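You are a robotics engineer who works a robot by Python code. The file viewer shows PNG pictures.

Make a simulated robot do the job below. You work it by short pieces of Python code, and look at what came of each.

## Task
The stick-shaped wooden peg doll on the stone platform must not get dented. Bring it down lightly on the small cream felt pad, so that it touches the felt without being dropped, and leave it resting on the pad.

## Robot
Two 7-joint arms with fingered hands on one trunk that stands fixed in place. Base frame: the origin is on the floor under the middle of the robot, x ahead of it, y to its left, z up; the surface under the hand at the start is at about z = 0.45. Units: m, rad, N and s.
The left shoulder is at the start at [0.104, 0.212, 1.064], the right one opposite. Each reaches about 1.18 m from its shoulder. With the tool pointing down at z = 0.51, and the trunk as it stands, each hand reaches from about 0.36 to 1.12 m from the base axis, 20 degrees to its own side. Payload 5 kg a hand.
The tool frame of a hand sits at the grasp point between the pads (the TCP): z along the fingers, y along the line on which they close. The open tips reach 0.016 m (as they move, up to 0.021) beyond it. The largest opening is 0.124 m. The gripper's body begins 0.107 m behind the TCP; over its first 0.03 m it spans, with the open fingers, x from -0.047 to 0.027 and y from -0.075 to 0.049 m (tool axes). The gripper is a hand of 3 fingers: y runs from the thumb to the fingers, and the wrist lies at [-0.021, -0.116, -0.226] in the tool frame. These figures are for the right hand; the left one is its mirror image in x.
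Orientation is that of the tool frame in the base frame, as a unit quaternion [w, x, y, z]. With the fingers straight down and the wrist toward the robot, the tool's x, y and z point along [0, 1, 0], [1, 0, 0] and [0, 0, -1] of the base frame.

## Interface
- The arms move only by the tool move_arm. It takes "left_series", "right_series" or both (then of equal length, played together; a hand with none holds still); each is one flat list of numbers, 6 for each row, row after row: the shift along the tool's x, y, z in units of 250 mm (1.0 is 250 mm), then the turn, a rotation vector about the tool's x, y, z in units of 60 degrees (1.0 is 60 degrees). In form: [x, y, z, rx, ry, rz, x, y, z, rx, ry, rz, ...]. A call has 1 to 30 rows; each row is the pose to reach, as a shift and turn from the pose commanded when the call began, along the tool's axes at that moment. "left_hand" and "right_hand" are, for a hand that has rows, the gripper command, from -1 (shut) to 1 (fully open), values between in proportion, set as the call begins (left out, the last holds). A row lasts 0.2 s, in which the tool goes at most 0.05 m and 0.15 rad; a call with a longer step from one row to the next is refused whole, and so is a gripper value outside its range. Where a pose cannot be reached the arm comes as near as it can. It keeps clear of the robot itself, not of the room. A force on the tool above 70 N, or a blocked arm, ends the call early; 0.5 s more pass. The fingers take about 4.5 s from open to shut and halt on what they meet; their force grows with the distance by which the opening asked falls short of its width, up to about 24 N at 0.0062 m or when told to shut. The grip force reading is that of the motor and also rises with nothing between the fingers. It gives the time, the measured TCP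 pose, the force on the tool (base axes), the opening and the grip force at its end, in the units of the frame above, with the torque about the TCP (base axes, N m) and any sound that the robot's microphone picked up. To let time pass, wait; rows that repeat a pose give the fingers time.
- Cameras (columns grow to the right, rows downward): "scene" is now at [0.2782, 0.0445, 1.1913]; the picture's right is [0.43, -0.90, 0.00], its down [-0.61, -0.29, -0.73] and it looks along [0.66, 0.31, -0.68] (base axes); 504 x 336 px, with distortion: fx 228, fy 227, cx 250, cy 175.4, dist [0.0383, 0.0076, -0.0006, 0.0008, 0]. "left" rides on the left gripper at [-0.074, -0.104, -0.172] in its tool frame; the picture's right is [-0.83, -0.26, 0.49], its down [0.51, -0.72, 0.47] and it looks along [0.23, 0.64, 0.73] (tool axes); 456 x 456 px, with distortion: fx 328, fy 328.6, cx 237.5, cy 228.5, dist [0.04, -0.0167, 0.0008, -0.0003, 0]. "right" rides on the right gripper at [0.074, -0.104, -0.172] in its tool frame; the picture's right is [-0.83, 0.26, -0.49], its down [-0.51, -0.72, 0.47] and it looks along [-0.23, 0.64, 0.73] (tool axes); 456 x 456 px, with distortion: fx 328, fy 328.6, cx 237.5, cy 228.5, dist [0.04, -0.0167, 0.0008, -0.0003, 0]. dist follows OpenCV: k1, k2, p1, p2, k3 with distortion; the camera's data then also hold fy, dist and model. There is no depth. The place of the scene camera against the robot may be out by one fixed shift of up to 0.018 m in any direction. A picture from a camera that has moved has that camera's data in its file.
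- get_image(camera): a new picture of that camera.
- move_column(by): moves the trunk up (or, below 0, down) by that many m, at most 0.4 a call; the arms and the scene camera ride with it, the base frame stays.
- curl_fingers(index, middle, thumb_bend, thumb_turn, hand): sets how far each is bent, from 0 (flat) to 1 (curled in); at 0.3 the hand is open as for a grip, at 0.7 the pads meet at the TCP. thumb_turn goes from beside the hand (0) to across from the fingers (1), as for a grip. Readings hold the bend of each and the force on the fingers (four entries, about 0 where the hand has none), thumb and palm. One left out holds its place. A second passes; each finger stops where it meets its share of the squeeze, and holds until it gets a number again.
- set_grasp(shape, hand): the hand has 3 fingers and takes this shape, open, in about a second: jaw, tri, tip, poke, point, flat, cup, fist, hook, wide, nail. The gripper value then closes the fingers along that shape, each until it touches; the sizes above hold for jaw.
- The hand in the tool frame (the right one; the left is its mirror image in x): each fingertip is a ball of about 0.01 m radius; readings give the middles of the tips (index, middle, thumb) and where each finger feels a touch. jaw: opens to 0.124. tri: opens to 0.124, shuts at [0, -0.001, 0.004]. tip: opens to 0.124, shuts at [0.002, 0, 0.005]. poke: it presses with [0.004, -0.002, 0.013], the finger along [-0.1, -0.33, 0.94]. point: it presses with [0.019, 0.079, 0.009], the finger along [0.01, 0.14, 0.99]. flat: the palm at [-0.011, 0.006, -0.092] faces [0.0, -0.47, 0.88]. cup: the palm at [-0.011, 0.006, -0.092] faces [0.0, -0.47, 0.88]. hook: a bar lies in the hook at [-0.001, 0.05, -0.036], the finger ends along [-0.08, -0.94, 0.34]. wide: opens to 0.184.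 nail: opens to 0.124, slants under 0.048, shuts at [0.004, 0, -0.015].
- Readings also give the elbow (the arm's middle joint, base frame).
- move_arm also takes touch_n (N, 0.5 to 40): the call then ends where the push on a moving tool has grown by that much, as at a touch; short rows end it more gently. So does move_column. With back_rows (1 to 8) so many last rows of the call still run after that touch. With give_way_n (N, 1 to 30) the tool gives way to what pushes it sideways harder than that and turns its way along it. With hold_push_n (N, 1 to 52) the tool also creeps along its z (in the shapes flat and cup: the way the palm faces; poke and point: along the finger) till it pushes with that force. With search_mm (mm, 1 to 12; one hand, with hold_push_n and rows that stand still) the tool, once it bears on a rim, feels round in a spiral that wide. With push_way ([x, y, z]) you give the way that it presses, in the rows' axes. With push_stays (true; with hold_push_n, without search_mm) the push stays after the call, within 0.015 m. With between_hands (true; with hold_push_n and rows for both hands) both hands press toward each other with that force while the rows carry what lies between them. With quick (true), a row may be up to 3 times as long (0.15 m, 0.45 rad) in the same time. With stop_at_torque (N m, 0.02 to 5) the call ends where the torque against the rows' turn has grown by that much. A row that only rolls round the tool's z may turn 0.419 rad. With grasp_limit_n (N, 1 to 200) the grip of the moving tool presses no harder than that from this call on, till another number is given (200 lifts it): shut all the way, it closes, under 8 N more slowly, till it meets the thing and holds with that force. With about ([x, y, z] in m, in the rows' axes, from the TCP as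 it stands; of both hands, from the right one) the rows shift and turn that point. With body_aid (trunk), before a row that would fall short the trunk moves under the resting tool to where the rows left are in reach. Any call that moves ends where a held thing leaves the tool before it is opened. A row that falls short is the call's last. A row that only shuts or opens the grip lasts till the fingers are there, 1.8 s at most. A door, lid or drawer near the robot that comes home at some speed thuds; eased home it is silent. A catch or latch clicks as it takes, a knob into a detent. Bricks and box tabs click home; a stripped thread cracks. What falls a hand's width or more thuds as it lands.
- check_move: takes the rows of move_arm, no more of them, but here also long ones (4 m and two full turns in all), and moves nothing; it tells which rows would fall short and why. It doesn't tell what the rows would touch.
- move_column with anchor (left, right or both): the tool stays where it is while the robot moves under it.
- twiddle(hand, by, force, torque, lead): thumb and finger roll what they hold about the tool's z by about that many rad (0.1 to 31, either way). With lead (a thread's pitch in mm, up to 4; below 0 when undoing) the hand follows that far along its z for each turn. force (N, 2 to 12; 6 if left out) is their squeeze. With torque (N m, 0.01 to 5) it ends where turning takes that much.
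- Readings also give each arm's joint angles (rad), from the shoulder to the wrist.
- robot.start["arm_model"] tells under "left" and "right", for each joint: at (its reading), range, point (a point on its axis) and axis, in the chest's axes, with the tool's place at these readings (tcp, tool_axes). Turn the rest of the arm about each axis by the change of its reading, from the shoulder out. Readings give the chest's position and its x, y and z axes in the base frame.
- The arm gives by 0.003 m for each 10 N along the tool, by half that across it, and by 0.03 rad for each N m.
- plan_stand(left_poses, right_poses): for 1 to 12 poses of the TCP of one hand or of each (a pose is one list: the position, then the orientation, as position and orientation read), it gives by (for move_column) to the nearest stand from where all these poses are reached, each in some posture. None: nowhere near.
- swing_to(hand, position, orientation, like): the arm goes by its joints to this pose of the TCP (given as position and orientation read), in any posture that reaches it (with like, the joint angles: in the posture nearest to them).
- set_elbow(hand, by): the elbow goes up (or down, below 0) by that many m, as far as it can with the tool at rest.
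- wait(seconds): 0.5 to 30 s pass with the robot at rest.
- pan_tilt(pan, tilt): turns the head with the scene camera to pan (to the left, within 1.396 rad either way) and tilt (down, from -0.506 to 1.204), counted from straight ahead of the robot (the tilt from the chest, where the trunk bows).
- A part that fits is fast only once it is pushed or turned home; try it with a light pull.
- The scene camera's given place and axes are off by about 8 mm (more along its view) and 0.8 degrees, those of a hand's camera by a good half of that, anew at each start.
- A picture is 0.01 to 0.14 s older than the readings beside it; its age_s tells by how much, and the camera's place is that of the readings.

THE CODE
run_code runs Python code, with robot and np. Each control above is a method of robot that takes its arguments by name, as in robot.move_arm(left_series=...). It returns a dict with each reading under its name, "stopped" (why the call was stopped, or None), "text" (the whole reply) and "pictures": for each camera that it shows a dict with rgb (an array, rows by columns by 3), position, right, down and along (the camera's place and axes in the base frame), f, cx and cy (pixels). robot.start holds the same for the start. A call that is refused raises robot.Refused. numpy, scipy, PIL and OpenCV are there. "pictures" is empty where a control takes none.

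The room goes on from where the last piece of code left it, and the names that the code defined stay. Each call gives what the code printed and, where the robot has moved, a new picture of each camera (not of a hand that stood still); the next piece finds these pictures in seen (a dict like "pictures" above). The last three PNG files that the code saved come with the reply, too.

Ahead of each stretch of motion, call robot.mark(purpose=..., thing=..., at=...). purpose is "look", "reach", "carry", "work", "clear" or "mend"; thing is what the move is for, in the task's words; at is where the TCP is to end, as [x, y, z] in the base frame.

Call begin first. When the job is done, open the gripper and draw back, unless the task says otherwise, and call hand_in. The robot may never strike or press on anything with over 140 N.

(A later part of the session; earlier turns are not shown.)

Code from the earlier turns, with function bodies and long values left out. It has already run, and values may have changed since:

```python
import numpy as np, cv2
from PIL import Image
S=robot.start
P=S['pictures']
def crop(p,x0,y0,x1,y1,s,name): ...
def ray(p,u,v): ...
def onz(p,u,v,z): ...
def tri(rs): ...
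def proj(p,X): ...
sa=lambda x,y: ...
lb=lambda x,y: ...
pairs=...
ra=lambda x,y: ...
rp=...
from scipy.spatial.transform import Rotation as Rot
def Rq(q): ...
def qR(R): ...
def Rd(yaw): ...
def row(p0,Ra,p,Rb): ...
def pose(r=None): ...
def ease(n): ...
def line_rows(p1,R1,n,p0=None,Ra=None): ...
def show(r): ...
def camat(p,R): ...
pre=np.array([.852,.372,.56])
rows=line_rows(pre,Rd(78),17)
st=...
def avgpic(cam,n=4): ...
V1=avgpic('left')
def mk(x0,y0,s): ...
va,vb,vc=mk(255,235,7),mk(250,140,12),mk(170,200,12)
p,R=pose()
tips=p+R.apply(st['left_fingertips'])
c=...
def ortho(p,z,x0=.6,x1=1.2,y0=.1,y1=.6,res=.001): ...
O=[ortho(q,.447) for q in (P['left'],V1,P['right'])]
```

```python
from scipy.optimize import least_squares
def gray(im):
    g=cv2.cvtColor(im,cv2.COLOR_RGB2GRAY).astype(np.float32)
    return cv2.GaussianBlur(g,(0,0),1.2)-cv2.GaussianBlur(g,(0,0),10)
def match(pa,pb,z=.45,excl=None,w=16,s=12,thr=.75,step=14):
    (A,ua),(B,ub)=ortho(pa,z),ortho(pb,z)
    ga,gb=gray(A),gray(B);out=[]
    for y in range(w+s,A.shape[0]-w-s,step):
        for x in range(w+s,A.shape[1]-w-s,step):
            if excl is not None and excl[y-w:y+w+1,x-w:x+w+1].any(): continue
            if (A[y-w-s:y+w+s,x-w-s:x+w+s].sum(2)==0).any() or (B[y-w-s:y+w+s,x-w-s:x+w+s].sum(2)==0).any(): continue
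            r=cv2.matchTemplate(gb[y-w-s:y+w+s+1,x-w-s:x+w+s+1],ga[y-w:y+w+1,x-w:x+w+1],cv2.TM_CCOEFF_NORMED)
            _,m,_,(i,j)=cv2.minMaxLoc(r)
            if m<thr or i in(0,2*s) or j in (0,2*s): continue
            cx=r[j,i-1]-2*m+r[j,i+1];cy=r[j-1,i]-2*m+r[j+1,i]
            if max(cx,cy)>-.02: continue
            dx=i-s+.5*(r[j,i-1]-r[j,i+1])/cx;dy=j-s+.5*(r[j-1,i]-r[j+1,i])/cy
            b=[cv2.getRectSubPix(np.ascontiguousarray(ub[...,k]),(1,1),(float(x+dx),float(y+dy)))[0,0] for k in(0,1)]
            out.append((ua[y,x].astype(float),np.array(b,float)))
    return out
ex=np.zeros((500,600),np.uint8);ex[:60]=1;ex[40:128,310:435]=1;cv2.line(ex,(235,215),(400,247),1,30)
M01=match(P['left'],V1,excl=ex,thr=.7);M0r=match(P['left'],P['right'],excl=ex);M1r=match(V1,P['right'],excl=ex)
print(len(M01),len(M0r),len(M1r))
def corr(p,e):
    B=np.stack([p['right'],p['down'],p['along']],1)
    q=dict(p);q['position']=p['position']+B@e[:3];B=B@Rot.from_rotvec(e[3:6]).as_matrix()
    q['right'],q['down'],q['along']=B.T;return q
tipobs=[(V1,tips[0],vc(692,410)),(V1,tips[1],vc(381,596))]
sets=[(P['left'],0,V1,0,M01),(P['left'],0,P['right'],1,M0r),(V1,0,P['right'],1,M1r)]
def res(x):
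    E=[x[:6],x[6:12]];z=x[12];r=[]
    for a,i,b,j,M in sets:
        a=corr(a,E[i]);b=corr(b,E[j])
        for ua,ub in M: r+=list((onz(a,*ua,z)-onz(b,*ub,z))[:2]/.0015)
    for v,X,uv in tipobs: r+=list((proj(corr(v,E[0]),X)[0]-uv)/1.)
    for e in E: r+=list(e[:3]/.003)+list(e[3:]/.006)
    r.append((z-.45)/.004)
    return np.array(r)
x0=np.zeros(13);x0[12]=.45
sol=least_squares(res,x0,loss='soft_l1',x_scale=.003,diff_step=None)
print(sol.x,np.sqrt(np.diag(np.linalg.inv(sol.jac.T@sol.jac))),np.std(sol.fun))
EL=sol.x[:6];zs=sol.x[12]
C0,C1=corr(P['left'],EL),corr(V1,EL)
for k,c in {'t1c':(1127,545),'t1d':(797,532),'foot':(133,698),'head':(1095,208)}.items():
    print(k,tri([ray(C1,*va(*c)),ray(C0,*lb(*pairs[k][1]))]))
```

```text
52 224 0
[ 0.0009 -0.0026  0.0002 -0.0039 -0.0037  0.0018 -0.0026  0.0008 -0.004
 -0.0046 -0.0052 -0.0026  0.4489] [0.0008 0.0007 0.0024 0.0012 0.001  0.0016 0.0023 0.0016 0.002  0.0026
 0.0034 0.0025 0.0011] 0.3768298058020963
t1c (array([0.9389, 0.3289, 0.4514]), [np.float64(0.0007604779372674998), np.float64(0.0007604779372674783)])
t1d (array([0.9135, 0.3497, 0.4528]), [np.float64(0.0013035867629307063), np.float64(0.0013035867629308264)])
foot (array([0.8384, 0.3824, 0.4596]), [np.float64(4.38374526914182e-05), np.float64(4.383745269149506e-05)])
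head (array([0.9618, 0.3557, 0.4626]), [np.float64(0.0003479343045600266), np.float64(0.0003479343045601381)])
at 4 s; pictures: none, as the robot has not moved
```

```python
# doll silhouette edges
up=[(100,620),(300,515),(500,408),(700,303),(860,222)];lo=[(175,775),(400,660),(600,557),(800,457),(950,377)]
def rdoll(x):
    y0,a,r=x;c=np.array([.9,y0,.4495+r]);d=np.array([np.cos(a),np.sin(a),0]);o=[]
    for q in up+lo:
        O_,D=ray(C1,*va(*q));n=np.cross(D,d);n/=np.linalg.norm(n);o.append(abs(n@(O_-c))-r)
    return np.array(o)*1000
s=least_squares(rdoll,[.369,-.21,.0105]);print(s.x,np.degrees(s.x[1]),s.fun)
y0,ang,rad=s.x;dc=np.array([.9,y0,.4495+rad]);dd=np.array([np.cos(ang),np.sin(ang),0])
prof=[]
for q in [(90,630),(168,775),(875,215),(965,370),(950,210),(1015,315),(1000,158),(1080,303),(1060,124),(1140,277),(1110,116),(1185,243),(1188,160)]:
    O_,D=ray(C1,*va(*q));X,e=tri([(O_,D),(dc,dd)]);prof.append(((X-dc)@dd,2*e[0]));print(q,np.round(prof[-1],4))
prof.sort();ss=np.linspace(prof[0][0],prof[-1][0],500);rr=np.interp(ss,*zip(*prof))
sc=(ss*rr**2).sum()/(rr**2).sum();com=dc+sc*dd;print('com',sc,com,'len',ss[-1]-ss[0],'mid',(ss[-1]+ss[0])/2)
# pad silhouette fit: rounded box
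sil1=[vb(*q) for q in [(200,570),(300,405),(420,220),(560,152),(680,176),(800,200),(880,280),(870,425),(760,610),(650,785),(480,835),(340,785),(230,715)]]
sil0=[lb(*q) for q in [(120,688),(160,642),(215,632),(260,657),(288,690),(275,740),(230,782),(170,785),(135,760)]]
def rpad(x):
    cx,cy,a,L,W,zt,r=x;Rz=Rot.from_euler('z',a);o=[]
    cs=np.array([[i*(L/2-r),j*(W/2-r),z] for i in(-1,1) for j in(-1,1) for z in(.4495+r,zt-r)]);cs=Rz.apply(cs)+[cx,cy,0]
    for C,sil in((C1,sil1),(C0,sil0)):
        uv=proj(C,cs);from scipy.spatial import ConvexHull
        H=ConvexHull(uv).equations;rp_=r*C['f']/((cs.mean(0)-C['position'])@C['along'])
        for q in sil:o.append((H[:,:2]@q+H[:,2]).max()-rp_)
    o.append((r-.004)/.002)
    return np.array(o)
s=least_squares(rpad,[.947,.502,.38,.058,.042,.472,.004],x_scale=.01);print(s.x,np.degrees(s.x[2]),s.fun)
pad=s.x
```

```text
[ 0.3699 -0.2003  0.01  ] -11.474746459628069 [ 0.2019  0.0071  0.0831  0.011  -0.3034  0.1343  0.1365 -0.0059  0.0856
 -0.3513]
(90, 630) [-0.0638  0.0097]
(168, 775) [-0.0631  0.0097]
(875, 215) [0.0438 0.0096]
(965, 370) [0.0426 0.0097]
(950, 210) [0.0509 0.0063]
(1015, 315) [0.0504 0.0069]
(1000, 158) [0.0586 0.0088]
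(1080, 303) [0.0568 0.0088]
(1060, 124) [0.0659 0.009 ]
(1140, 277) [0.0635 0.0092]
(1110, 116) [0.0707 0.0073]
(1185, 243) [0.0694 0.0081]
(1188, 160) [0.0746 0.0006]
com 0.0008264101525733718 [0.9008 0.3697 0.4595] len 0.1384622528155724 mid 0.005410362616868711
[0.9489 0.5031 0.3861 0.0595 0.0435 0.4741 0.0053] 22.121124939547364 [-0.3426  0.0695 -0.0211 -0.1977 -0.1118 -0.026   0.2275 -0.3701 -0.0232
 -0.116   0.5388  0.2746 -0.1311  0.1221  0.3038  0.6358  0.303  -0.3475
 -0.7358 -1.4752  0.5907 -0.0074  0.6342]
at 4 s; pictures: none, as the robot has not moved
```

```python
def bez_rows(ctrl,R1,n,p0=None,Ra=None,rot_win=(0,1)):
    if p0 is None: p0,Ra=pose()
    rv=(Ra.inv()*R1).as_rotvec();out=[]
    for s in ease(n):
        c=[p0]+[np.array(x,float) for x in ctrl]
        while len(c)>1:c=[a*(1-s)+b*s for a,b in zip(c,c[1:])]
        u=np.clip((s-rot_win[0])/(rot_win[1]-rot_win[0]),0,1)
        out+=row(p0,Ra,c[0],Ra*Rot.from_rotvec(rv*u))
    return [float(x) for x in out]
g=dc+.002*dd;Rg=Rd(90+np.degrees(ang))
cmd=np.array([g[0]+.0005,g[1]-.0004,.479])
rows=bez_rows([[g[0],g[1],.53],[g[0],g[1],.515],cmd],Rg,10,pre,Rd(78))
robot.mark(purpose='reach',thing='wooden peg doll',at=[float(g[0]),float(g[1]),0.465])
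st=robot.move_arm(left_series=rows,left_hand=.04/.062-1)
show(st)
V2=avgpic('left');C2=corr(V2,EL)
def overlay(V,C,pts,box,s,name):
    x0,y0,x1,y1=box
    im=cv2.resize(V['rgb'][y0:y1,x0:x1],None,fx=s,fy=s,interpolation=cv2.INTER_CUBIC)
    for u,v in proj(C,np.array(pts)): cv2.drawMarker(im,(int((u-x0+.5)*s),int((v-y0+.5)*s)),(0,255,0),cv2.MARKER_CROSS,12,1)
    Image.fromarray(im).save(name)
p,R=pose()
overlay(V2,C2,[dc+t*dd for t in(-.0635,0,.0746)]+list(p+R.apply(st['left_fingertips'])),(150,190,380,400),5,'a.png')
```

```text
stopped None
time_s 6.3
left_position [0.9013, 0.3698, 0.4805]
left_orientation [-0.001, 0.101, 0.995, 0.001]
left_force [-0.6, -0.6, 0.5]
left_wrist_torque [-0.03, 0.03, -0.02]
left_opening 0.0384
left_gripper_force 0.1
left_finger forces [0.0, 0.0, 0.0, 0.0, 0.0, 0.0]
left_fingertips [[-0.008, 0.0298, 0.0053], [0.0147, 0.0288, 0.0056], [-0.0003, -0.031, 0.004]]
left_joint angles [1.326, 0.271, -0.4, 1.028, -0.197, -1.588, 1.534]
left_elbow [0.4195, 0.3274, 0.7227]
right_position [0.8262, 0.1006, 0.7382]
right_force [0.2, -0.1, 0.4]
chest position [0.0884, -0.0001, 1.0755]
[("left joints allow a turn about the tool's z of", [2.793, -0.698])]
at 6 s; pictures: scene, left, a.png
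```

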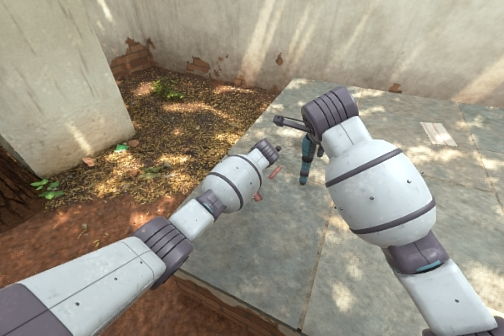

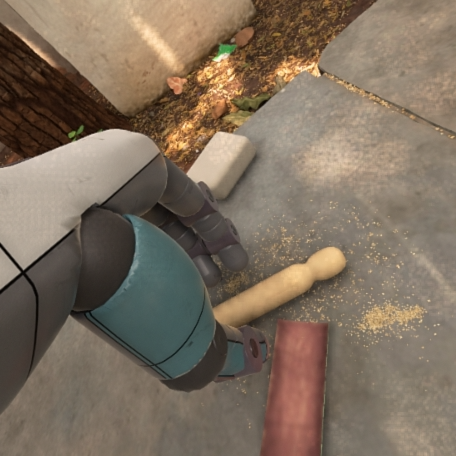

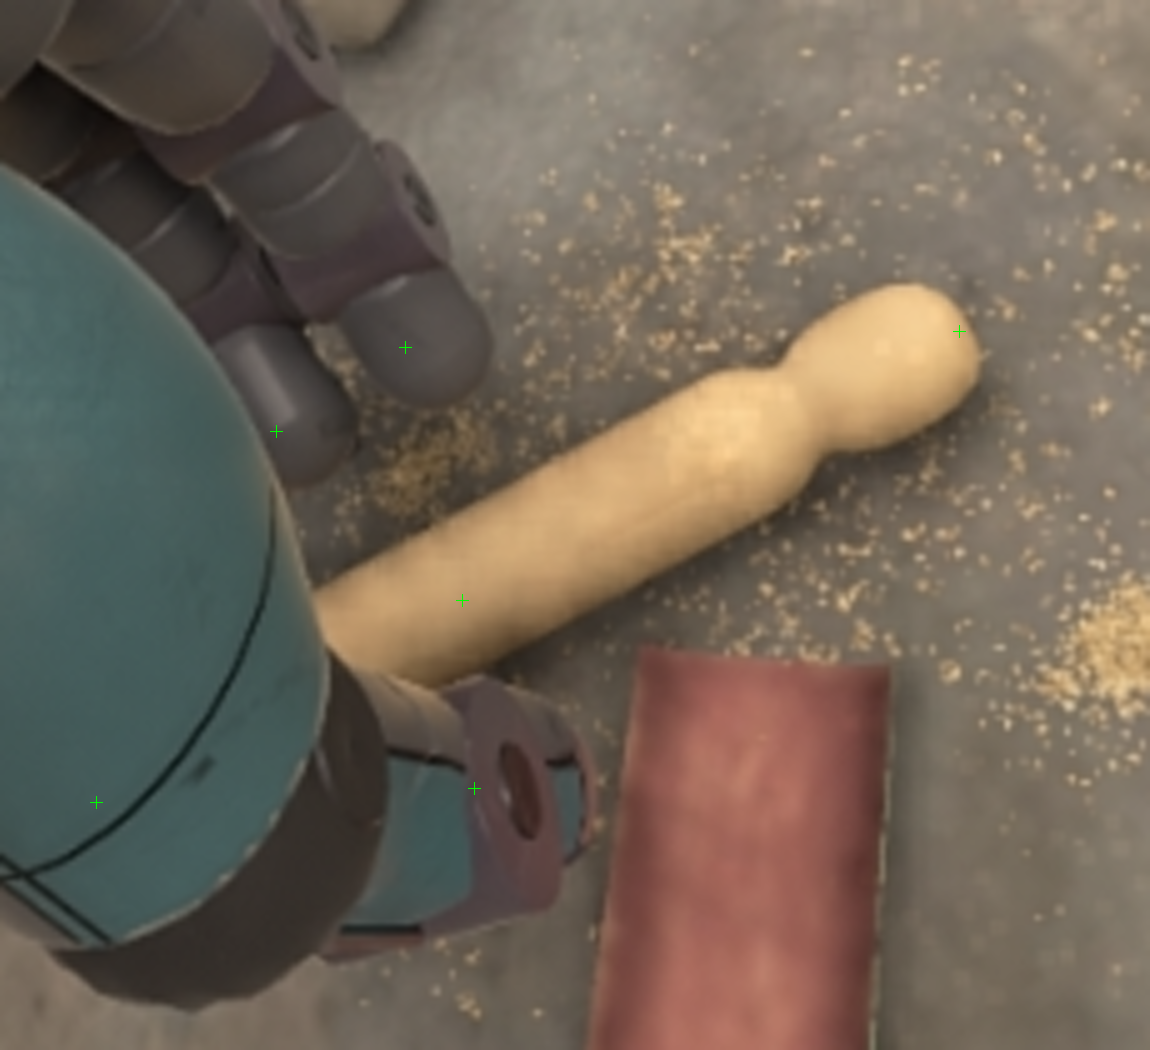

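```python
st2=st
ex2=ex.copy();ex2[:,:320]=1;ex2[:180,:380]=1
M12=match(V1,V2,excl=ex2,thr=.8,w=12,s=6);print(len(M12))
sets.append((V1,0,V2,0,M12))
vd=mk(150,190,5);t2=p+R.apply(st['left_fingertips'])
tipobs+= [(V2,t2[0],vd(427,342)),(V2,t2[1],vd(293,422))]
sol=least_squares(res,sol.x,loss='soft_l1',x_scale=.003)
print(sol.x,np.sqrt(np.diag(np.linalg.inv(sol.jac.T@sol.jac))),np.std(sol.fun))
print(np.median([tri([ray(C1,*a),ray(C2,*b)])[0][2] for a,b in M12]))
print(tri([ray(C1,*va(1127,545)),ray(C2,*vd(890,667))]),tri([ray(C1,*va(797,532)),ray(C2,*vd(640,648))]))
```

```text
25
[-0.0012 -0.0019  0.0025 -0.003  -0.0017  0.0022 -0.0054  0.0001 -0.0039
 -0.0062 -0.0042 -0.0033  0.4495] [0.0011 0.0006 0.0021 0.0012 0.0011 0.0017 0.0022 0.0016 0.002  0.0026
 0.0033 0.0026 0.0013] 0.48500984608581876
0.44948184450723155
(array([0.9397, 0.3308, 0.4494]), [np.float64(0.000732509869096463), np.float64(0.0007325098690966333)]) (array([0.9145, 0.3535, 0.4479]), [np.float64(0.0008388140328679083), np.float64(0.0008388140328678983)])
at 6 s; pictures: none, as the robot has not moved
```

```python
cmd2=cmd+[0,0,-.0138]
st=robot.move_arm(left_series=line_rows(cmd2,Rg,5,cmd,Rg),touch_n=3)
show(st)
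if st['stopped'] is None and abs(st['left_force'][2])<2.5 and st['left_position'][2]<.4675:
    st=robot.move_arm(left_series=[0]*6,left_hand=-1,grasp_limit_n=5)
    print(st['text'])
```

```text
stopped stopped in row 5 (left hand): the force on the tool changed by as much as was asked; the commanded pose now lies on the row's line, as far along as the tool got
time_s 8.1
left_position [0.9005, 0.3692, 0.4669]
left_orientation [-0.001, 0.101, 0.995, 0.001]
left_force [0.9, -0.3, 0.4]
left_wrist_torque [0.04, 0.0, -0.02]
left_opening 0.0414
left_gripper_force 0.1
left_finger forces [0.0, 0.0, 0.1, 0.0, 0.1, 0.0]
left_fingertips [[-0.008, 0.0298, 0.0053], [0.0147, 0.0288, 0.0056], [-0.0002, -0.0303, 0.0025]]
left_joint angles [1.325, 0.264, -0.4, 0.998, -0.202, -1.564, 1.543]
left_elbow [0.4168, 0.3195, 0.7208]
right_position [0.8261, 0.1006, 0.7381]
right_force [0.1, 0.0, -0.4]
chest position [0.0883, -0.0001, 1.0755]
[("left joints allow a turn about the tool's z of", [2.618, -0.698]), ('stopped in row 5 (left hand)', "the force on the tool changed by as much as was asked; the commanded pose now lies on the row's line, as far along as the tool got")]
at 8 s; pictures: scene, left
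```

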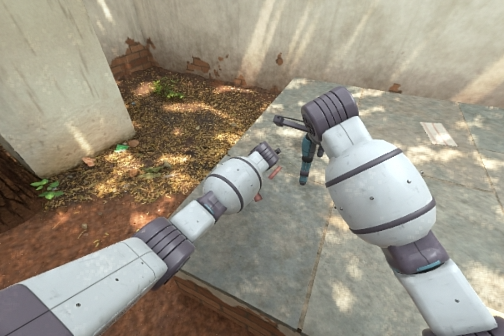

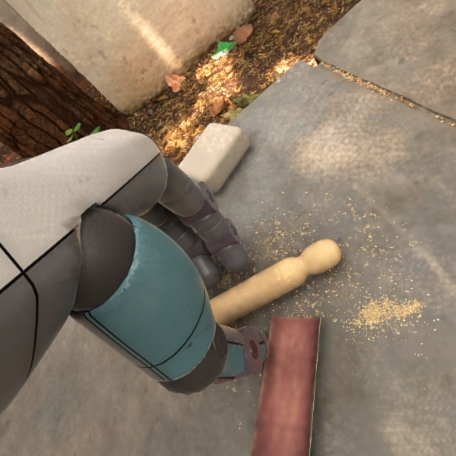

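```python
st=robot.move_arm(left_series=[0]*6,left_hand=-1,grasp_limit_n=5)
print(st['text'])
V3=avgpic('left');C3=corr(V3,EL);p,R=pose()
overlay(V3,C3,[dc+t*dd for t in(-.0635,0,.0746)]+list(p+R.apply(st['left_fingertips'])),(150,190,380,400),5,'a.png')
```

```text
time_s: 9.8
left_position: [0.9005, 0.3692, 0.467]
left_orientation: [-0.001, 0.101, 0.995, 0.001]
left_force: [0.2, -0.4, 0.3]
left_mean force: [-0.14, 0.08, 0.19]
left_wrist_torque: [-0.02, -0.03, 0.0]
left_opening: 0.014
left_gripper_force: 5.0
left_shape: jaw
left_bend: [0.67, 0.67, 0.64, 1.0]
left_finger forces: [3.2, 1.8, 0.0, 0.0, 5.4, 0.1]
left_fingertips: [[-0.0096, 0.0134, 0.0048], [0.015, 0.0156, 0.0047], [0.0003, -0.0206, 0.0037]]
left_touch: [[-0.0093, 0.0066, 0.006], [0.0151, 0.0075, 0.0062], [-0.0006, -0.0143, 0.0068]]
left_joint angles: [1.325, 0.262, -0.4, 0.998, -0.202, -1.564, 1.545]
left_elbow: [0.4168, 0.3195, 0.7208]
right_position: [0.8261, 0.1006, 0.7381]
right_orientation: [0.0, 0.707, 0.707, -0.001]
right_force: [0.2, -1.3, -0.3]
right_mean force: [-0.17, -0.05, -0.03]
right_wrist_torque: [-0.01, -0.01, -0.02]
right_opening: 0.1239
right_gripper_force: 0.1
right_shape: jaw
right_bend: [0.3, 0.3, 0.3, 0.97]
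right_finger forces: [0.0, 0.1, 0.0, 0.0, 0.0, 0.0]
right_fingertips: [[0.0088, 0.0706, 0.0045], [-0.0172, 0.0722, 0.0053], [-0.0001, -0.0724, 0.0019]]
right_joint angles: [1.477, 0.096, -0.787, 1.641, 0.195, -1.7, 0.799]
right_elbow: [0.4722, -0.2328, 0.7571]
left joints allow a turn about the tool's z of: [2.618, -0.698]
trunk travel left (down, up): [-0.252, 0.311]
chest position: [0.0883, -0.0001, 1.0755]
chest axes: [[0.7957, 0.0, -0.6057], [0.0, 1.0, 0.0], [0.6057, 0.0, 0.7957]]
head pan, tilt: [0.443, 0.747]
at 10 s; pictures: scene, left, a.png
```

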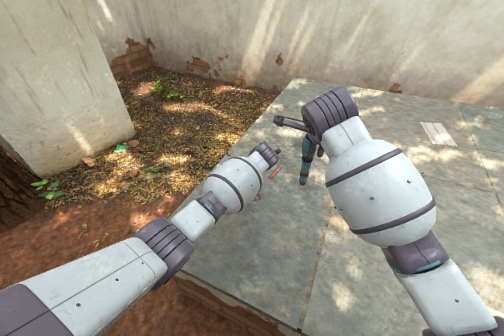

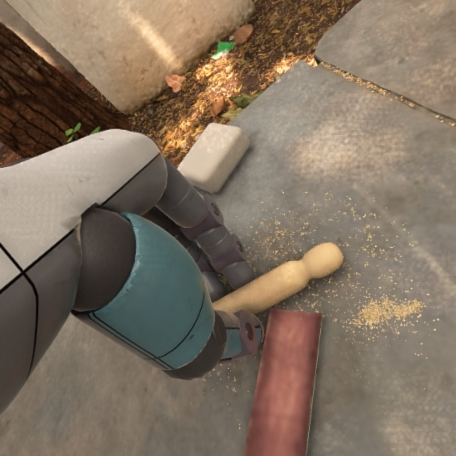

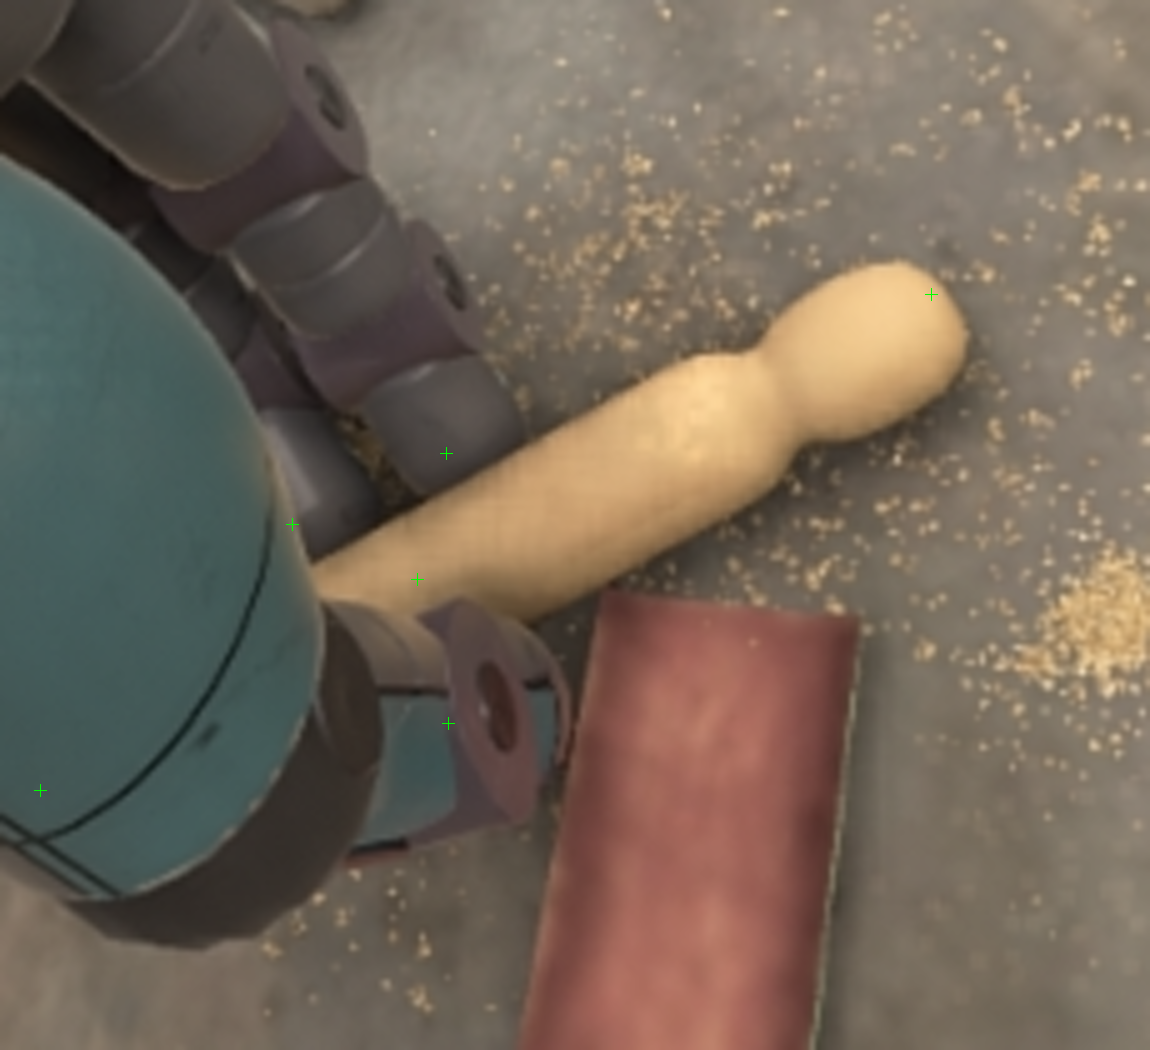

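```python
st3=st
def fitdoll(C,f,up,lo,p,R,zt=None):
    # axis in tool frame: y offset, yaw, with z fixed
    def rr(x):
        c=p+R.apply([0,x[0],zt]);d=R.apply([-np.cos(x[1]),np.sin(x[1]),0]);o=[]
        for q in up+lo:
            O_,D=ray(C,*f(*q));n=np.cross(D,d);n/=np.linalg.norm(n);o.append(abs(n@(O_-c))-x[2])
        return np.array(o)*1000
    return least_squares(rr,[-.003,0,.01])
s=fitdoll(C3,vd,[(320,562),(450,487),(600,402),(680,360)],[(550,614),(650,557),(760,495)],p,R,.0073);print(s.x,s.fun)
held=np.array([0,-.003,.0073])
pc=np.array([pad[0],pad[1],pad[5]+.01])
for yaw in(112,105,95):
    Rp=Rd(yaw)*Rot.from_euler('x',3,degrees=True)
    tp=pc-Rp.apply(held)
    print(yaw,tp,Rp.apply([0,-.02,0]))
    print(robot.check_move(left_series=row(p,R,p+[0,0,.03],R)+row(p,R,tp+[0,0,.04],Rp)+row(p,R,tp+[0,0,.01],Rp)+row(p,R,tp-[0,0,.005],Rp)+row(p,R,tp+[0.005,0.005,-.005],Rp))['text'])
```

```text
[-0.0016  0.0062  0.0097] [ 0.0704  0.141   0.0809 -0.2919  0.3025 -0.0102 -0.2926]
112 [0.9476 0.5062 0.4912] [ 0.0075 -0.0185  0.001 ]
left hand would fall short: row 2, 3, 4, 5 (row 2: the arm is stretched; short by 0.014 m and 0.052 rad; the last pose is in reach with the trunk moved by -0.2 m; with body_aid the robot looks for a place from which the rows are in reach)
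left fingertips at the last pose, as now bent (base frame): [[0.957, 0.528, 0.48], [0.935, 0.52, 0.48], [0.962, 0.492, 0.483]]
105 [0.948  0.5063 0.4912] [ 0.0052 -0.0193  0.001 ]
left hand would fall short: row 3, 4, 5 (row 3: the arm is stretched; short by 0.028 m and 0.0 rad; the last pose is in reach with the trunk moved by -0.15 m; with body_aid the robot looks for a place from which the rows are in reach)
left fingertips at the last pose, as now bent (base frame): [[0.96, 0.527, 0.48], [0.936, 0.522, 0.48], [0.96, 0.491, 0.483]]
95 [0.9486 0.5064 0.4912] [ 0.0017 -0.0199  0.001 ]
left hand would fall short: row 5 (row 5: the arm is stretched; short by 0.006 m and 0.0 rad; the last pose is in reach with the trunk moved by -0.15 m; with body_aid the robot looks for a place from which the rows are in reach)
left fingertips at the last pose, as now bent (base frame): [[0.963, 0.526, 0.48], [0.939, 0.525, 0.48], [0.957, 0.491, 0.483]]
at 10 s; pictures: scene
```

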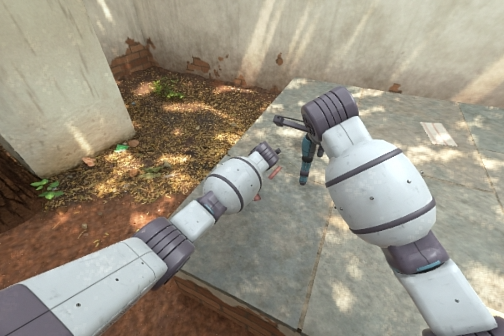

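```python
Rp=Rd(80)*Rot.from_euler('x',3.5,degrees=True);tp=pc-Rp.apply(held)
print(tp,robot.check_move(left_series=row(p,R,p+[0,0,.03],R)+row(p,R,tp+[0,0,.04],Rp)+row(p,R,tp+[0.015,0.01,-.01],Rp))['text'])
robot.mark(purpose='carry',thing='wooden peg doll to the cream felt pad',at=[float(x) for x in tp])
st=robot.move_arm(left_series=line_rows(p+[0,0,.025],R,6))
show(st);print(st['left_touch'])
V4=avgpic('left');C4=corr(V4,EL);p,R=pose()
overlay(V4,C4,list(p+R.apply(st['left_fingertips'])),(150,190,380,400),5,'a.png')
```

```text
[0.9495 0.5065 0.4912] every row is in reach
left fingertips at the last pose, as now bent (base frame): [[0.977, 0.529, 0.475], [0.954, 0.534, 0.474], [0.962, 0.496, 0.478]]
stopped None
time_s 11.3
left_position [0.9041, 0.3687, 0.4917]
left_orientation [-0.001, 0.101, 0.995, 0.001]
left_force [0.2, -0.3, -0.7]
left_wrist_torque [-0.01, 0.03, 0.03]
left_opening 0.0136
left_gripper_force 5.4
left_finger forces [3.4, 1.8, 0.0, 0.1, 5.1, 0.0]
left_fingertips [[-0.0096, 0.0134, 0.0048], [0.015, 0.0156, 0.0047], [0.0003, -0.0206, 0.0037]]
left_joint angles [1.328, 0.272, -0.391, 1.052, -0.201, -1.611, 1.52]
left_elbow [0.4205, 0.3264, 0.7211]
right_position [0.8262, 0.1006, 0.738]
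right_force [0.2, -0.8, 0.3]
chest position [0.0885, -0.0001, 1.0755]
[('left_touch', [[-0.0082, 0.0061, 0.0063], [0.0163, 0.0068, 0.0062], [-0.0004, -0.0128, 0.0051]]), ("left joints allow a turn about the tool's z of", [2.793, -0.873])]
[[-0.0082, 0.0061, 0.0063], [0.0163, 0.0068, 0.0062], [-0.0004, -0.0128, 0.0051]]
at 11 s; pictures: scene, left, a.png
```

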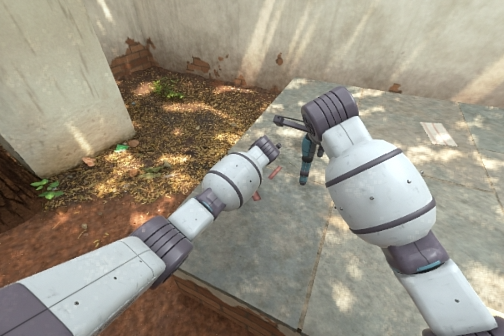

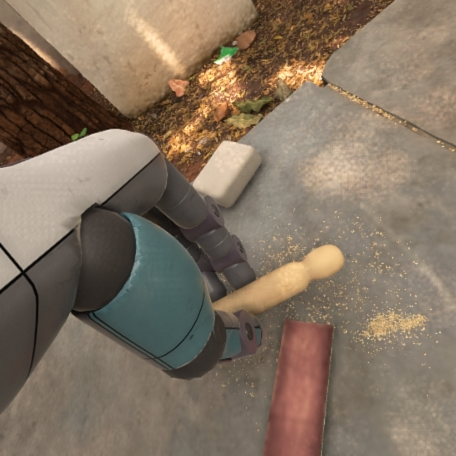

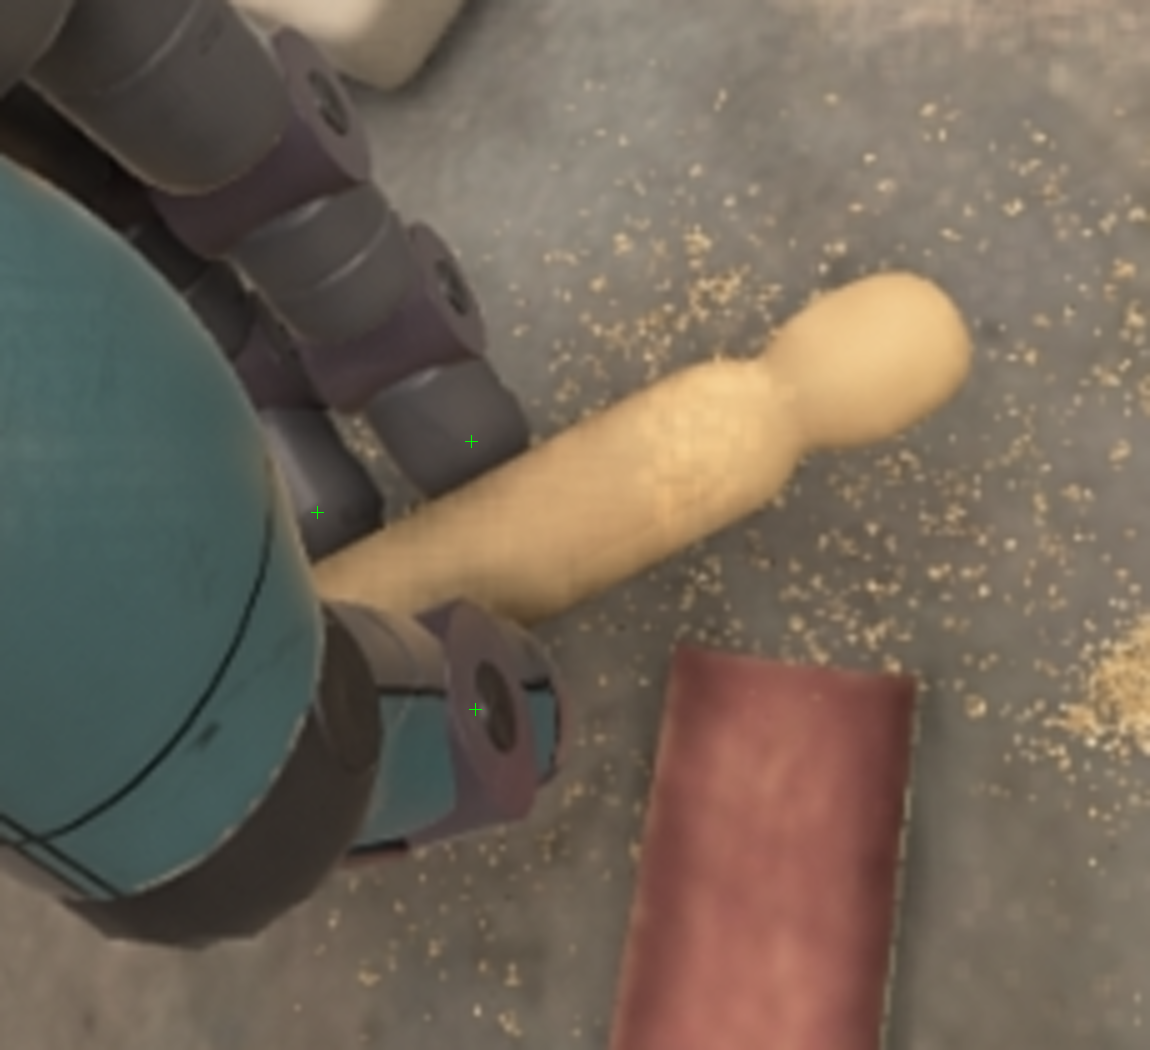

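```python
r=robot.get_image(camera='left');print(r.get('left_position'),r.get('left_fingertips'),r.get('left_touch'))
if r.get('left_position') is not None: st=r
p,R=pose()
hov=tp+[0,0,.012]
rows=bez_rows([p+[0,.01,.035],tp+[0,0,.048],hov],Rp,13)
c=robot.check_move(left_series=rows)['text'];print(c)
if c.startswith('every row'):
    st=robot.move_arm(left_series=rows)
    show(st)
    V5=avgpic('left');C5=corr(V5,EL);st=robot.get_image(camera='left');show(st);p,R=pose()
    def padpts(z,ins=0):
        return [np.array([pad[0],pad[1],z])+Rot.from_euler('z',pad[2]).apply([i*(pad[3]/2-ins),j*(pad[4]/2-ins),0]) for i in(-1,1) for j in(-1,1)]
    overlay(V5,C5,padpts(pad[5],.002)+padpts(.451,.002),(150,190,380,400),5,'a.png')
```

```text
None None None
every row is in reach
left fingertips at the last pose, as now bent (base frame): [[0.958, 0.519, 0.497], [0.935, 0.524, 0.497], [0.944, 0.487, 0.5]]
stopped None
time_s 14.4
left_position [0.9475, 0.5074, 0.5028]
left_orientation [-0.002, 0.088, 0.996, -0.029]
left_force [-0.4, 0.7, -0.6]
left_wrist_torque [0.01, -0.02, 0.0]
left_opening 0.0141
left_gripper_force 4.6
left_finger forces [4.1, 1.4, 0.0, 0.0, 5.1, 0.1]
left_fingertips [[-0.0096, 0.0134, 0.0048], [0.0148, 0.0146, 0.003], [-0.0014, -0.0209, 0.0043]]
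left_joint angles [1.513, 0.335, -0.298, 0.682, -0.133, -1.377, 1.389]
left_elbow [0.4711, 0.358, 0.793]
right_position [0.8263, 0.1006, 0.738]
right_force [-0.5, 0.2, 0.3]
chest position [0.0885, 0.0, 1.0755]
[('left_touch', [[-0.0089, 0.0063, 0.0057], [0.0153, 0.0062, 0.0043], [-0.0012, -0.0132, 0.0057]]), ("left joints allow a turn about the tool's z of", [1.92, -0.175])]
stopped None
time_s None
left_position None
left_orientation None
left_force None
left_wrist_torque None
left_opening None
left_gripper_force None
left_finger forces None
left_fingertips None
left_joint angles None
left_elbow None
right_position None
right_force None
chest position None
[('taken', '')]
Traceback (most recent call last):
  File "code16", line 11, in <module>
    V5=avgpic('left');C5=corr(V5,EL);st=robot.get_image(camera='left');show(st);p,R=pose()
                                                                                    ~~~~^^
  File "code4", line 6, in pose
    return np.array(r['left_position']),Rq(r['left_orientation'])
                    ~^^^^^^^^^^^^^^^^^
KeyError: 'left_position'
at 14 s; pictures: scene, left
```

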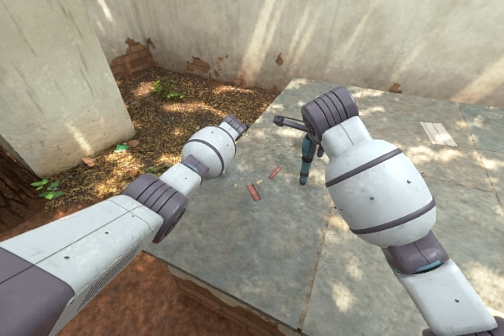

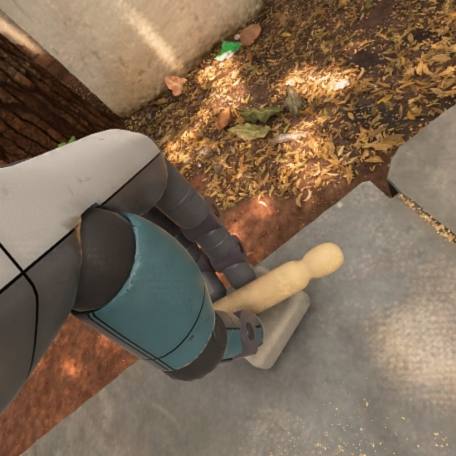

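```python
def camR(V): return Rot.from_matrix(np.stack([V['right'],V['down'],V['along']],1))
ps,Rs=pose(S);Rtc=Rs.inv()*camR(P['left']);ptc=Rs.inv().apply(P['left']['position']-ps)
def tcp_of(V):
    R=camR(V)*Rtc.inv();return V['position']-R.apply(ptc),R
for V in (V1,V2,V3,V4,V5):
    a,b=tcp_of(V);print(a,np.array(qR(b)))
p,R=tcp_of(V5)
def padpts(z,ins=0):
    return [np.array([pad[0],pad[1],z])+Rot.from_euler('z',pad[2]).apply([i*(pad[3]/2-ins),j*(pad[4]/2-ins),0]) for i in(-1,1) for j in(-1,1)]
overlay(V5,C5,padpts(pad[5]-.002,.002)+padpts(.4515,.002),(190,230,360,385),7,'a.png')
```

```text
[0.8521 0.3719 0.5608] [ 0.0027 -0.105  -0.9945  0.0012]
[0.9036 0.3695 0.4796] [ 0.0002 -0.1008 -0.9949 -0.0009]
[0.9041 0.3698 0.468 ] [ 0.0004 -0.1013 -0.9949 -0.0008]
[0.9042 0.3696 0.4938] [ 0.0015 -0.1001 -0.995  -0.0012]
[0.9486 0.5087 0.5039] [ 0.0013 -0.088  -0.9957  0.0301]
at 14 s; pictures: a.png
```

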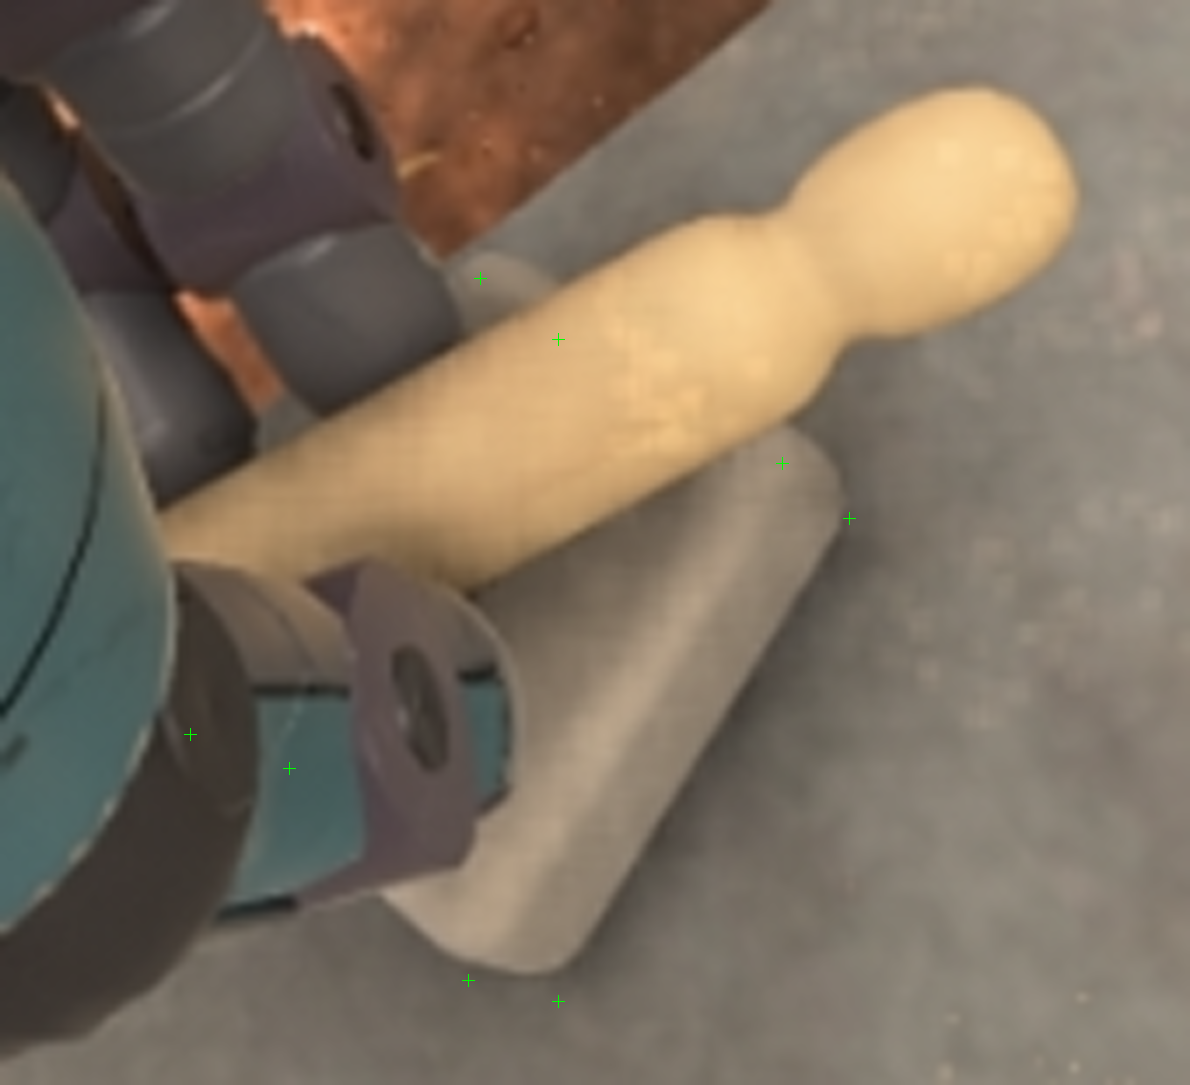

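```python
from scipy.spatial import ConvexHull
ve=mk(190,230,7)
sil5=[ve(*q) for q in [(535,270),(800,430),(835,470),(815,565),(730,700),(650,835),(595,930),(500,970),(420,925),(390,897),(265,415),(455,265)]]
def rpad2(x):
    cx,cy,a,L,W,zt,r=x[:7];Rz=Rot.from_euler('z',a);o=[]
    cs=np.array([[i*(L/2-r),j*(W/2-r),z] for i in(-1,1) for j in(-1,1) for z in(.4495+r,zt-r)]);cs=Rz.apply(cs)+[cx,cy,0]
    for C,sil,off in((C1,sil1,0),(C0,sil0,0),(C5,sil5,x[7:10])):
        uv=proj(C,cs+off)
        H=ConvexHull(uv).equations;rp_=r*C['f']/((cs.mean(0)-C['position'])@C['along'])
        for q in sil:o.append(((H[:,:2]@q+H[:,2]).max()-rp_)/.5)
    o.append((r-.004)/.002);o+=list(x[7:10]/.002)
    return np.array(o)
s=least_squares(rpad2,list(pad)+[0,0,0],x_scale=.01);print(s.x,s.fun)
padc5=np.array([s.x[0],s.x[1],s.x[5]])+s.x[7:10]
# doll in the hand, in the same camera frame
p3,R3=tcp_of(V3);comt=R3.inv().apply(dc+.002*dd-p3);print('com in tool',comt)
f=fitdoll(C5,ve,[(170,508),(330,415),(500,322),(680,226)],[(490,582),(620,512),(780,425)],p,R,comt[2]);print(f.x,f.fun)
comt[1]=f.x[0];cw=p+R.apply(comt);print(cw,padc5,padc5-cw+[0,0,.01])
```

```text
[0.9488 0.5036 0.3661 0.0575 0.0456 0.4734 0.0036 0.0025 0.0004 0.0082] [-3.8336 -2.4686 -2.0311  0.0341  0.5819  1.1297 -0.6094 -3.5336 -2.2672
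 -1.9025  1.7885  1.8943 -0.3141  0.4542  0.9973  0.2739  0.0613 -0.983
 -1.6784 -2.9638 -0.588  -1.2755 -1.5224  1.4997 -0.9963  0.0728  0.1064
  1.3483  2.5355  1.0418 -0.9045 -1.1139 13.5218 -8.0836 -0.221   1.2661
  0.2005  4.0969]
com in tool [ 0.002  -0.0007  0.0085]
[-0.0029 -0.0049  0.0097] [-0.072   0.2178  0.0805 -0.226   0.1572  0.0358 -0.1933]
[0.9461 0.5057 0.4956] [0.9513 0.504  0.4816] [ 0.0053 -0.0017 -0.0039]
at 14 s; pictures: none, as the robot has not moved
```

```python
sil5.pop(10)
s=least_squares(rpad2,list(pad)+[0,0,0],x_scale=.01);print(s.x,s.fun)
padc5=np.array([s.x[0],s.x[1],s.x[5]])+s.x[7:10]
print(cw,padc5,padc5-cw+[0,0,.01])
```

```text
[0.9489 0.5031 0.3923 0.0599 0.0446 0.4742 0.0061 0.0011 0.0016 0.001 ] [-0.7753 -0.1178 -0.4894 -0.1801 -0.1    -0.0198  0.2319 -0.6894 -0.1743
 -0.5314  1.4638  0.7047 -0.4664  0.394   0.7011  1.1343  0.3257 -1.0979
 -1.1621 -2.7005  0.9111 -0.4285 -0.1112  1.3474 -1.4299  0.6236 -0.4131
 -0.2238  0.2272  0.912  -0.2554 -0.8858  0.7961  1.0598  0.5624  0.7926
  0.5195]
[0.9461 0.5057 0.4956] [0.95   0.5047 0.4752] [ 0.004  -0.001  -0.0103]
at 14 s; pictures: none, as the robot has not moved
```

```python
rows=[]
for s_ in [.15,.45,.8,1.0]:
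    rows+=row(p,R,p+np.array([.003,-.001,-.005])*s_,R)
for i in range(1,23):
    rows+=row(p,R,p+np.array([.003,-.001,-.005-.0005*i]),R)
st=robot.move_arm(left_series=[float(x) for x in rows],touch_n=0.8)
print(st['text'])
V6=avgpic('left');C6=corr(V6,EL);print(tcp_of(V6)[0])
overlay(V6,C6,padpts(pad[5]-.002,.002),(190,230,360,385),7,'a.png')
```

```text
time_s: 18.3
left_position: [0.9504, 0.5059, 0.4925]
left_orientation: [-0.002, 0.088, 0.996, -0.029]
left_force: [-0.3, 0.2, 0.4]
left_wrist_torque: [0.01, 0.0, 0.03]
left_opening: 0.0128
left_gripper_force: 5.0
left_shape: jaw
left_bend: [0.67, 0.67, 0.64, 1.0]
left_finger forces: [3.9, 1.6, 0.0, 0.0, 5.1, 0.0]
left_fingertips: [[-0.0096, 0.0134, 0.0048], [0.0147, 0.0152, 0.0049], [0.0003, -0.021, 0.0043]]
left_touch: [[-0.0088, 0.0071, 0.0072], [0.0153, 0.0069, 0.0055], [0.0009, -0.0125, 0.0062]]
left_joint angles: [1.529, 0.325, -0.302, 0.628, -0.141, -1.342, 1.4]
left_elbow: [0.4744, 0.3542, 0.7977]
right_position: [0.8262, 0.1006, 0.7381]
right_orientation: [0.0, 0.707, 0.707, -0.001]
right_force: [1.0, -0.2, -0.5]
right_wrist_torque: [0.02, 0.0, 0.01]
right_opening: 0.1239
right_gripper_force: 0.2
right_shape: jaw
right_bend: [0.3, 0.3, 0.3, 0.97]
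right_finger forces: [0.0, 0.1, 0.0, 0.1, 0.0, 0.0]
right_fingertips: [[0.0088, 0.0706, 0.0045], [-0.0172, 0.0722, 0.0053], [-0.0001, -0.0724, 0.0019]]
right_joint angles: [1.477, 0.096, -0.787, 1.642, 0.195, -1.7, 0.798]
right_elbow: [0.4732, -0.2324, 0.7585]
left joints allow a turn about the tool's z of: [1.92, -0.175]
trunk travel left (down, up): [-0.252, 0.311]
chest position: [0.0884, -0.0001, 1.0755]
chest axes: [[0.7957, 0.0, -0.6057], [0.0, 1.0, 0.0], [0.6057, 0.0, 0.7957]]
head pan, tilt: [0.443, 0.747]
stopped in row 17 (left hand): the force on the tool changed by as much as was asked; the commanded pose now lies on the row's line, as far along as the tool got
[0.9501 0.5067 0.4923]
at 18 s; pictures: scene, left, a.png
```

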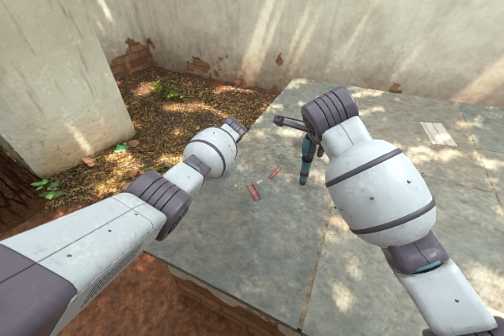

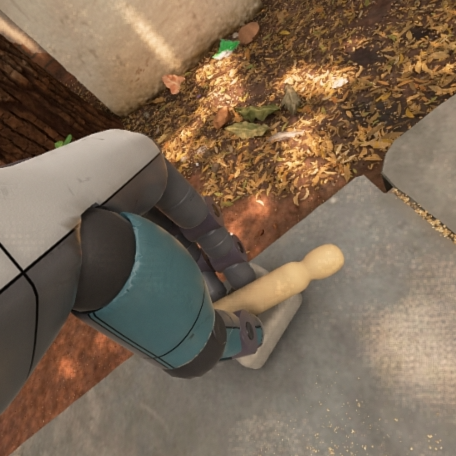

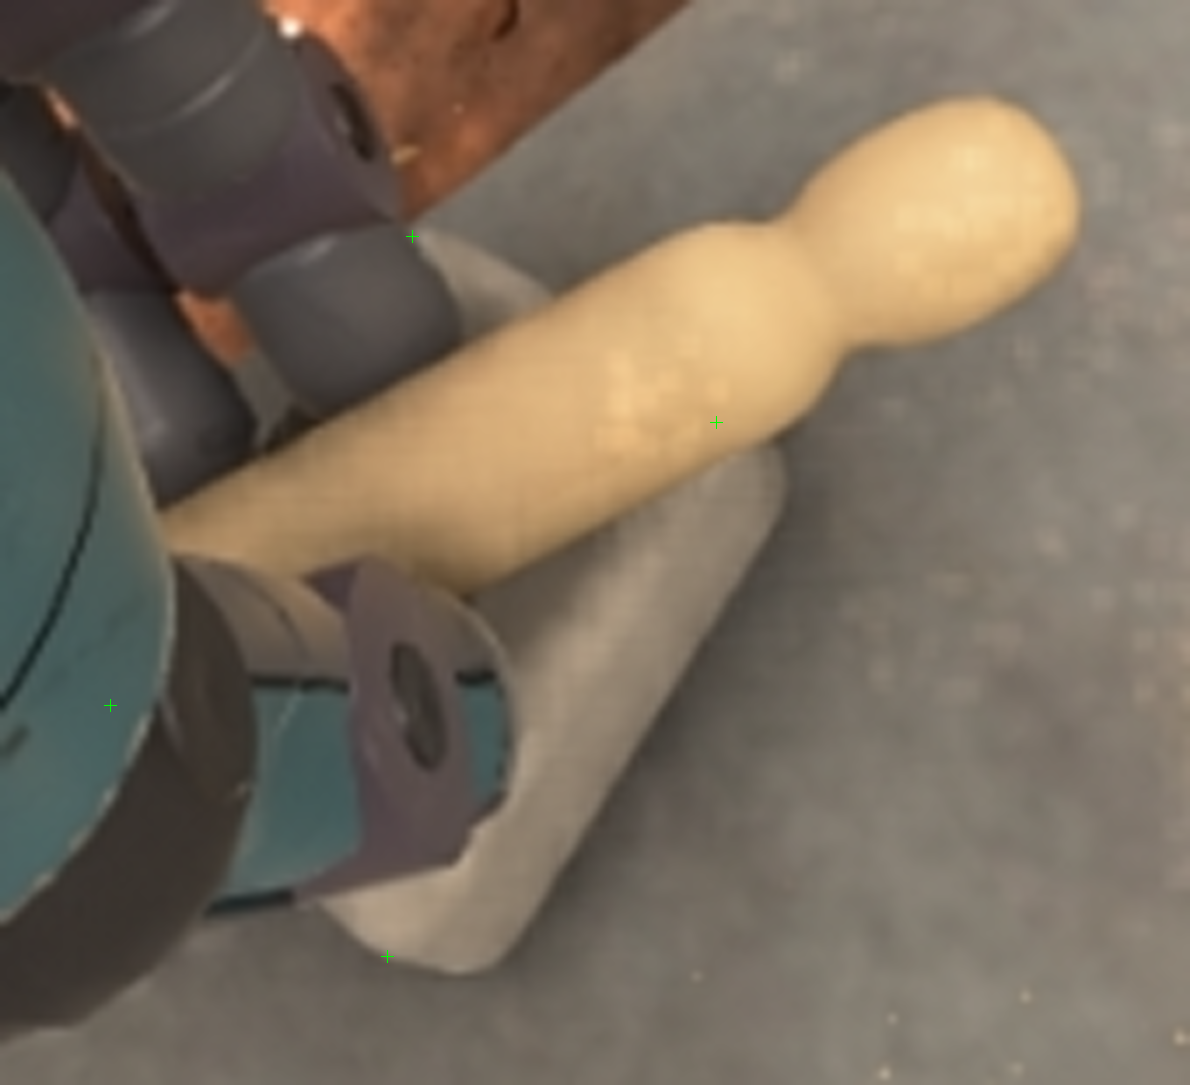

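```python
st=robot.wait(seconds=0.8);show(st)
```

```text
stopped None
time_s 19.1
left_position [0.9505, 0.5059, 0.4926]
left_orientation [-0.002, 0.088, 0.996, -0.029]
left_force [0.8, -1.1, 0.4]
left_wrist_torque [0.01, -0.02, 0.0]
left_opening 0.0128
left_gripper_force 5.0
left_finger forces [3.9, 1.5, 0.0, 0.1, 5.1, 0.1]
left_fingertips [[-0.0096, 0.0134, 0.0048], [0.0147, 0.0152, 0.0049], [0.0003, -0.021, 0.0043]]
left_joint angles [1.529, 0.325, -0.302, 0.627, -0.141, -1.342, 1.4]
left_elbow [0.4744, 0.3542, 0.7977]
right_position [0.8262, 0.1006, 0.7381]
right_force [0.5, -0.3, 0.6]
chest position [0.0884, -0.0001, 1.0755]
[('left_mean force', [0.02, 0.11, 0.13]), ('left_touch', [[-0.0089, 0.0068, 0.0072], [0.0152, 0.0072, 0.0057], [-0.0004, -0.0126, 0.0065]]), ('right_mean force', [0.14, -0.1, -0.16])]
at 19 s; pictures: scene
```

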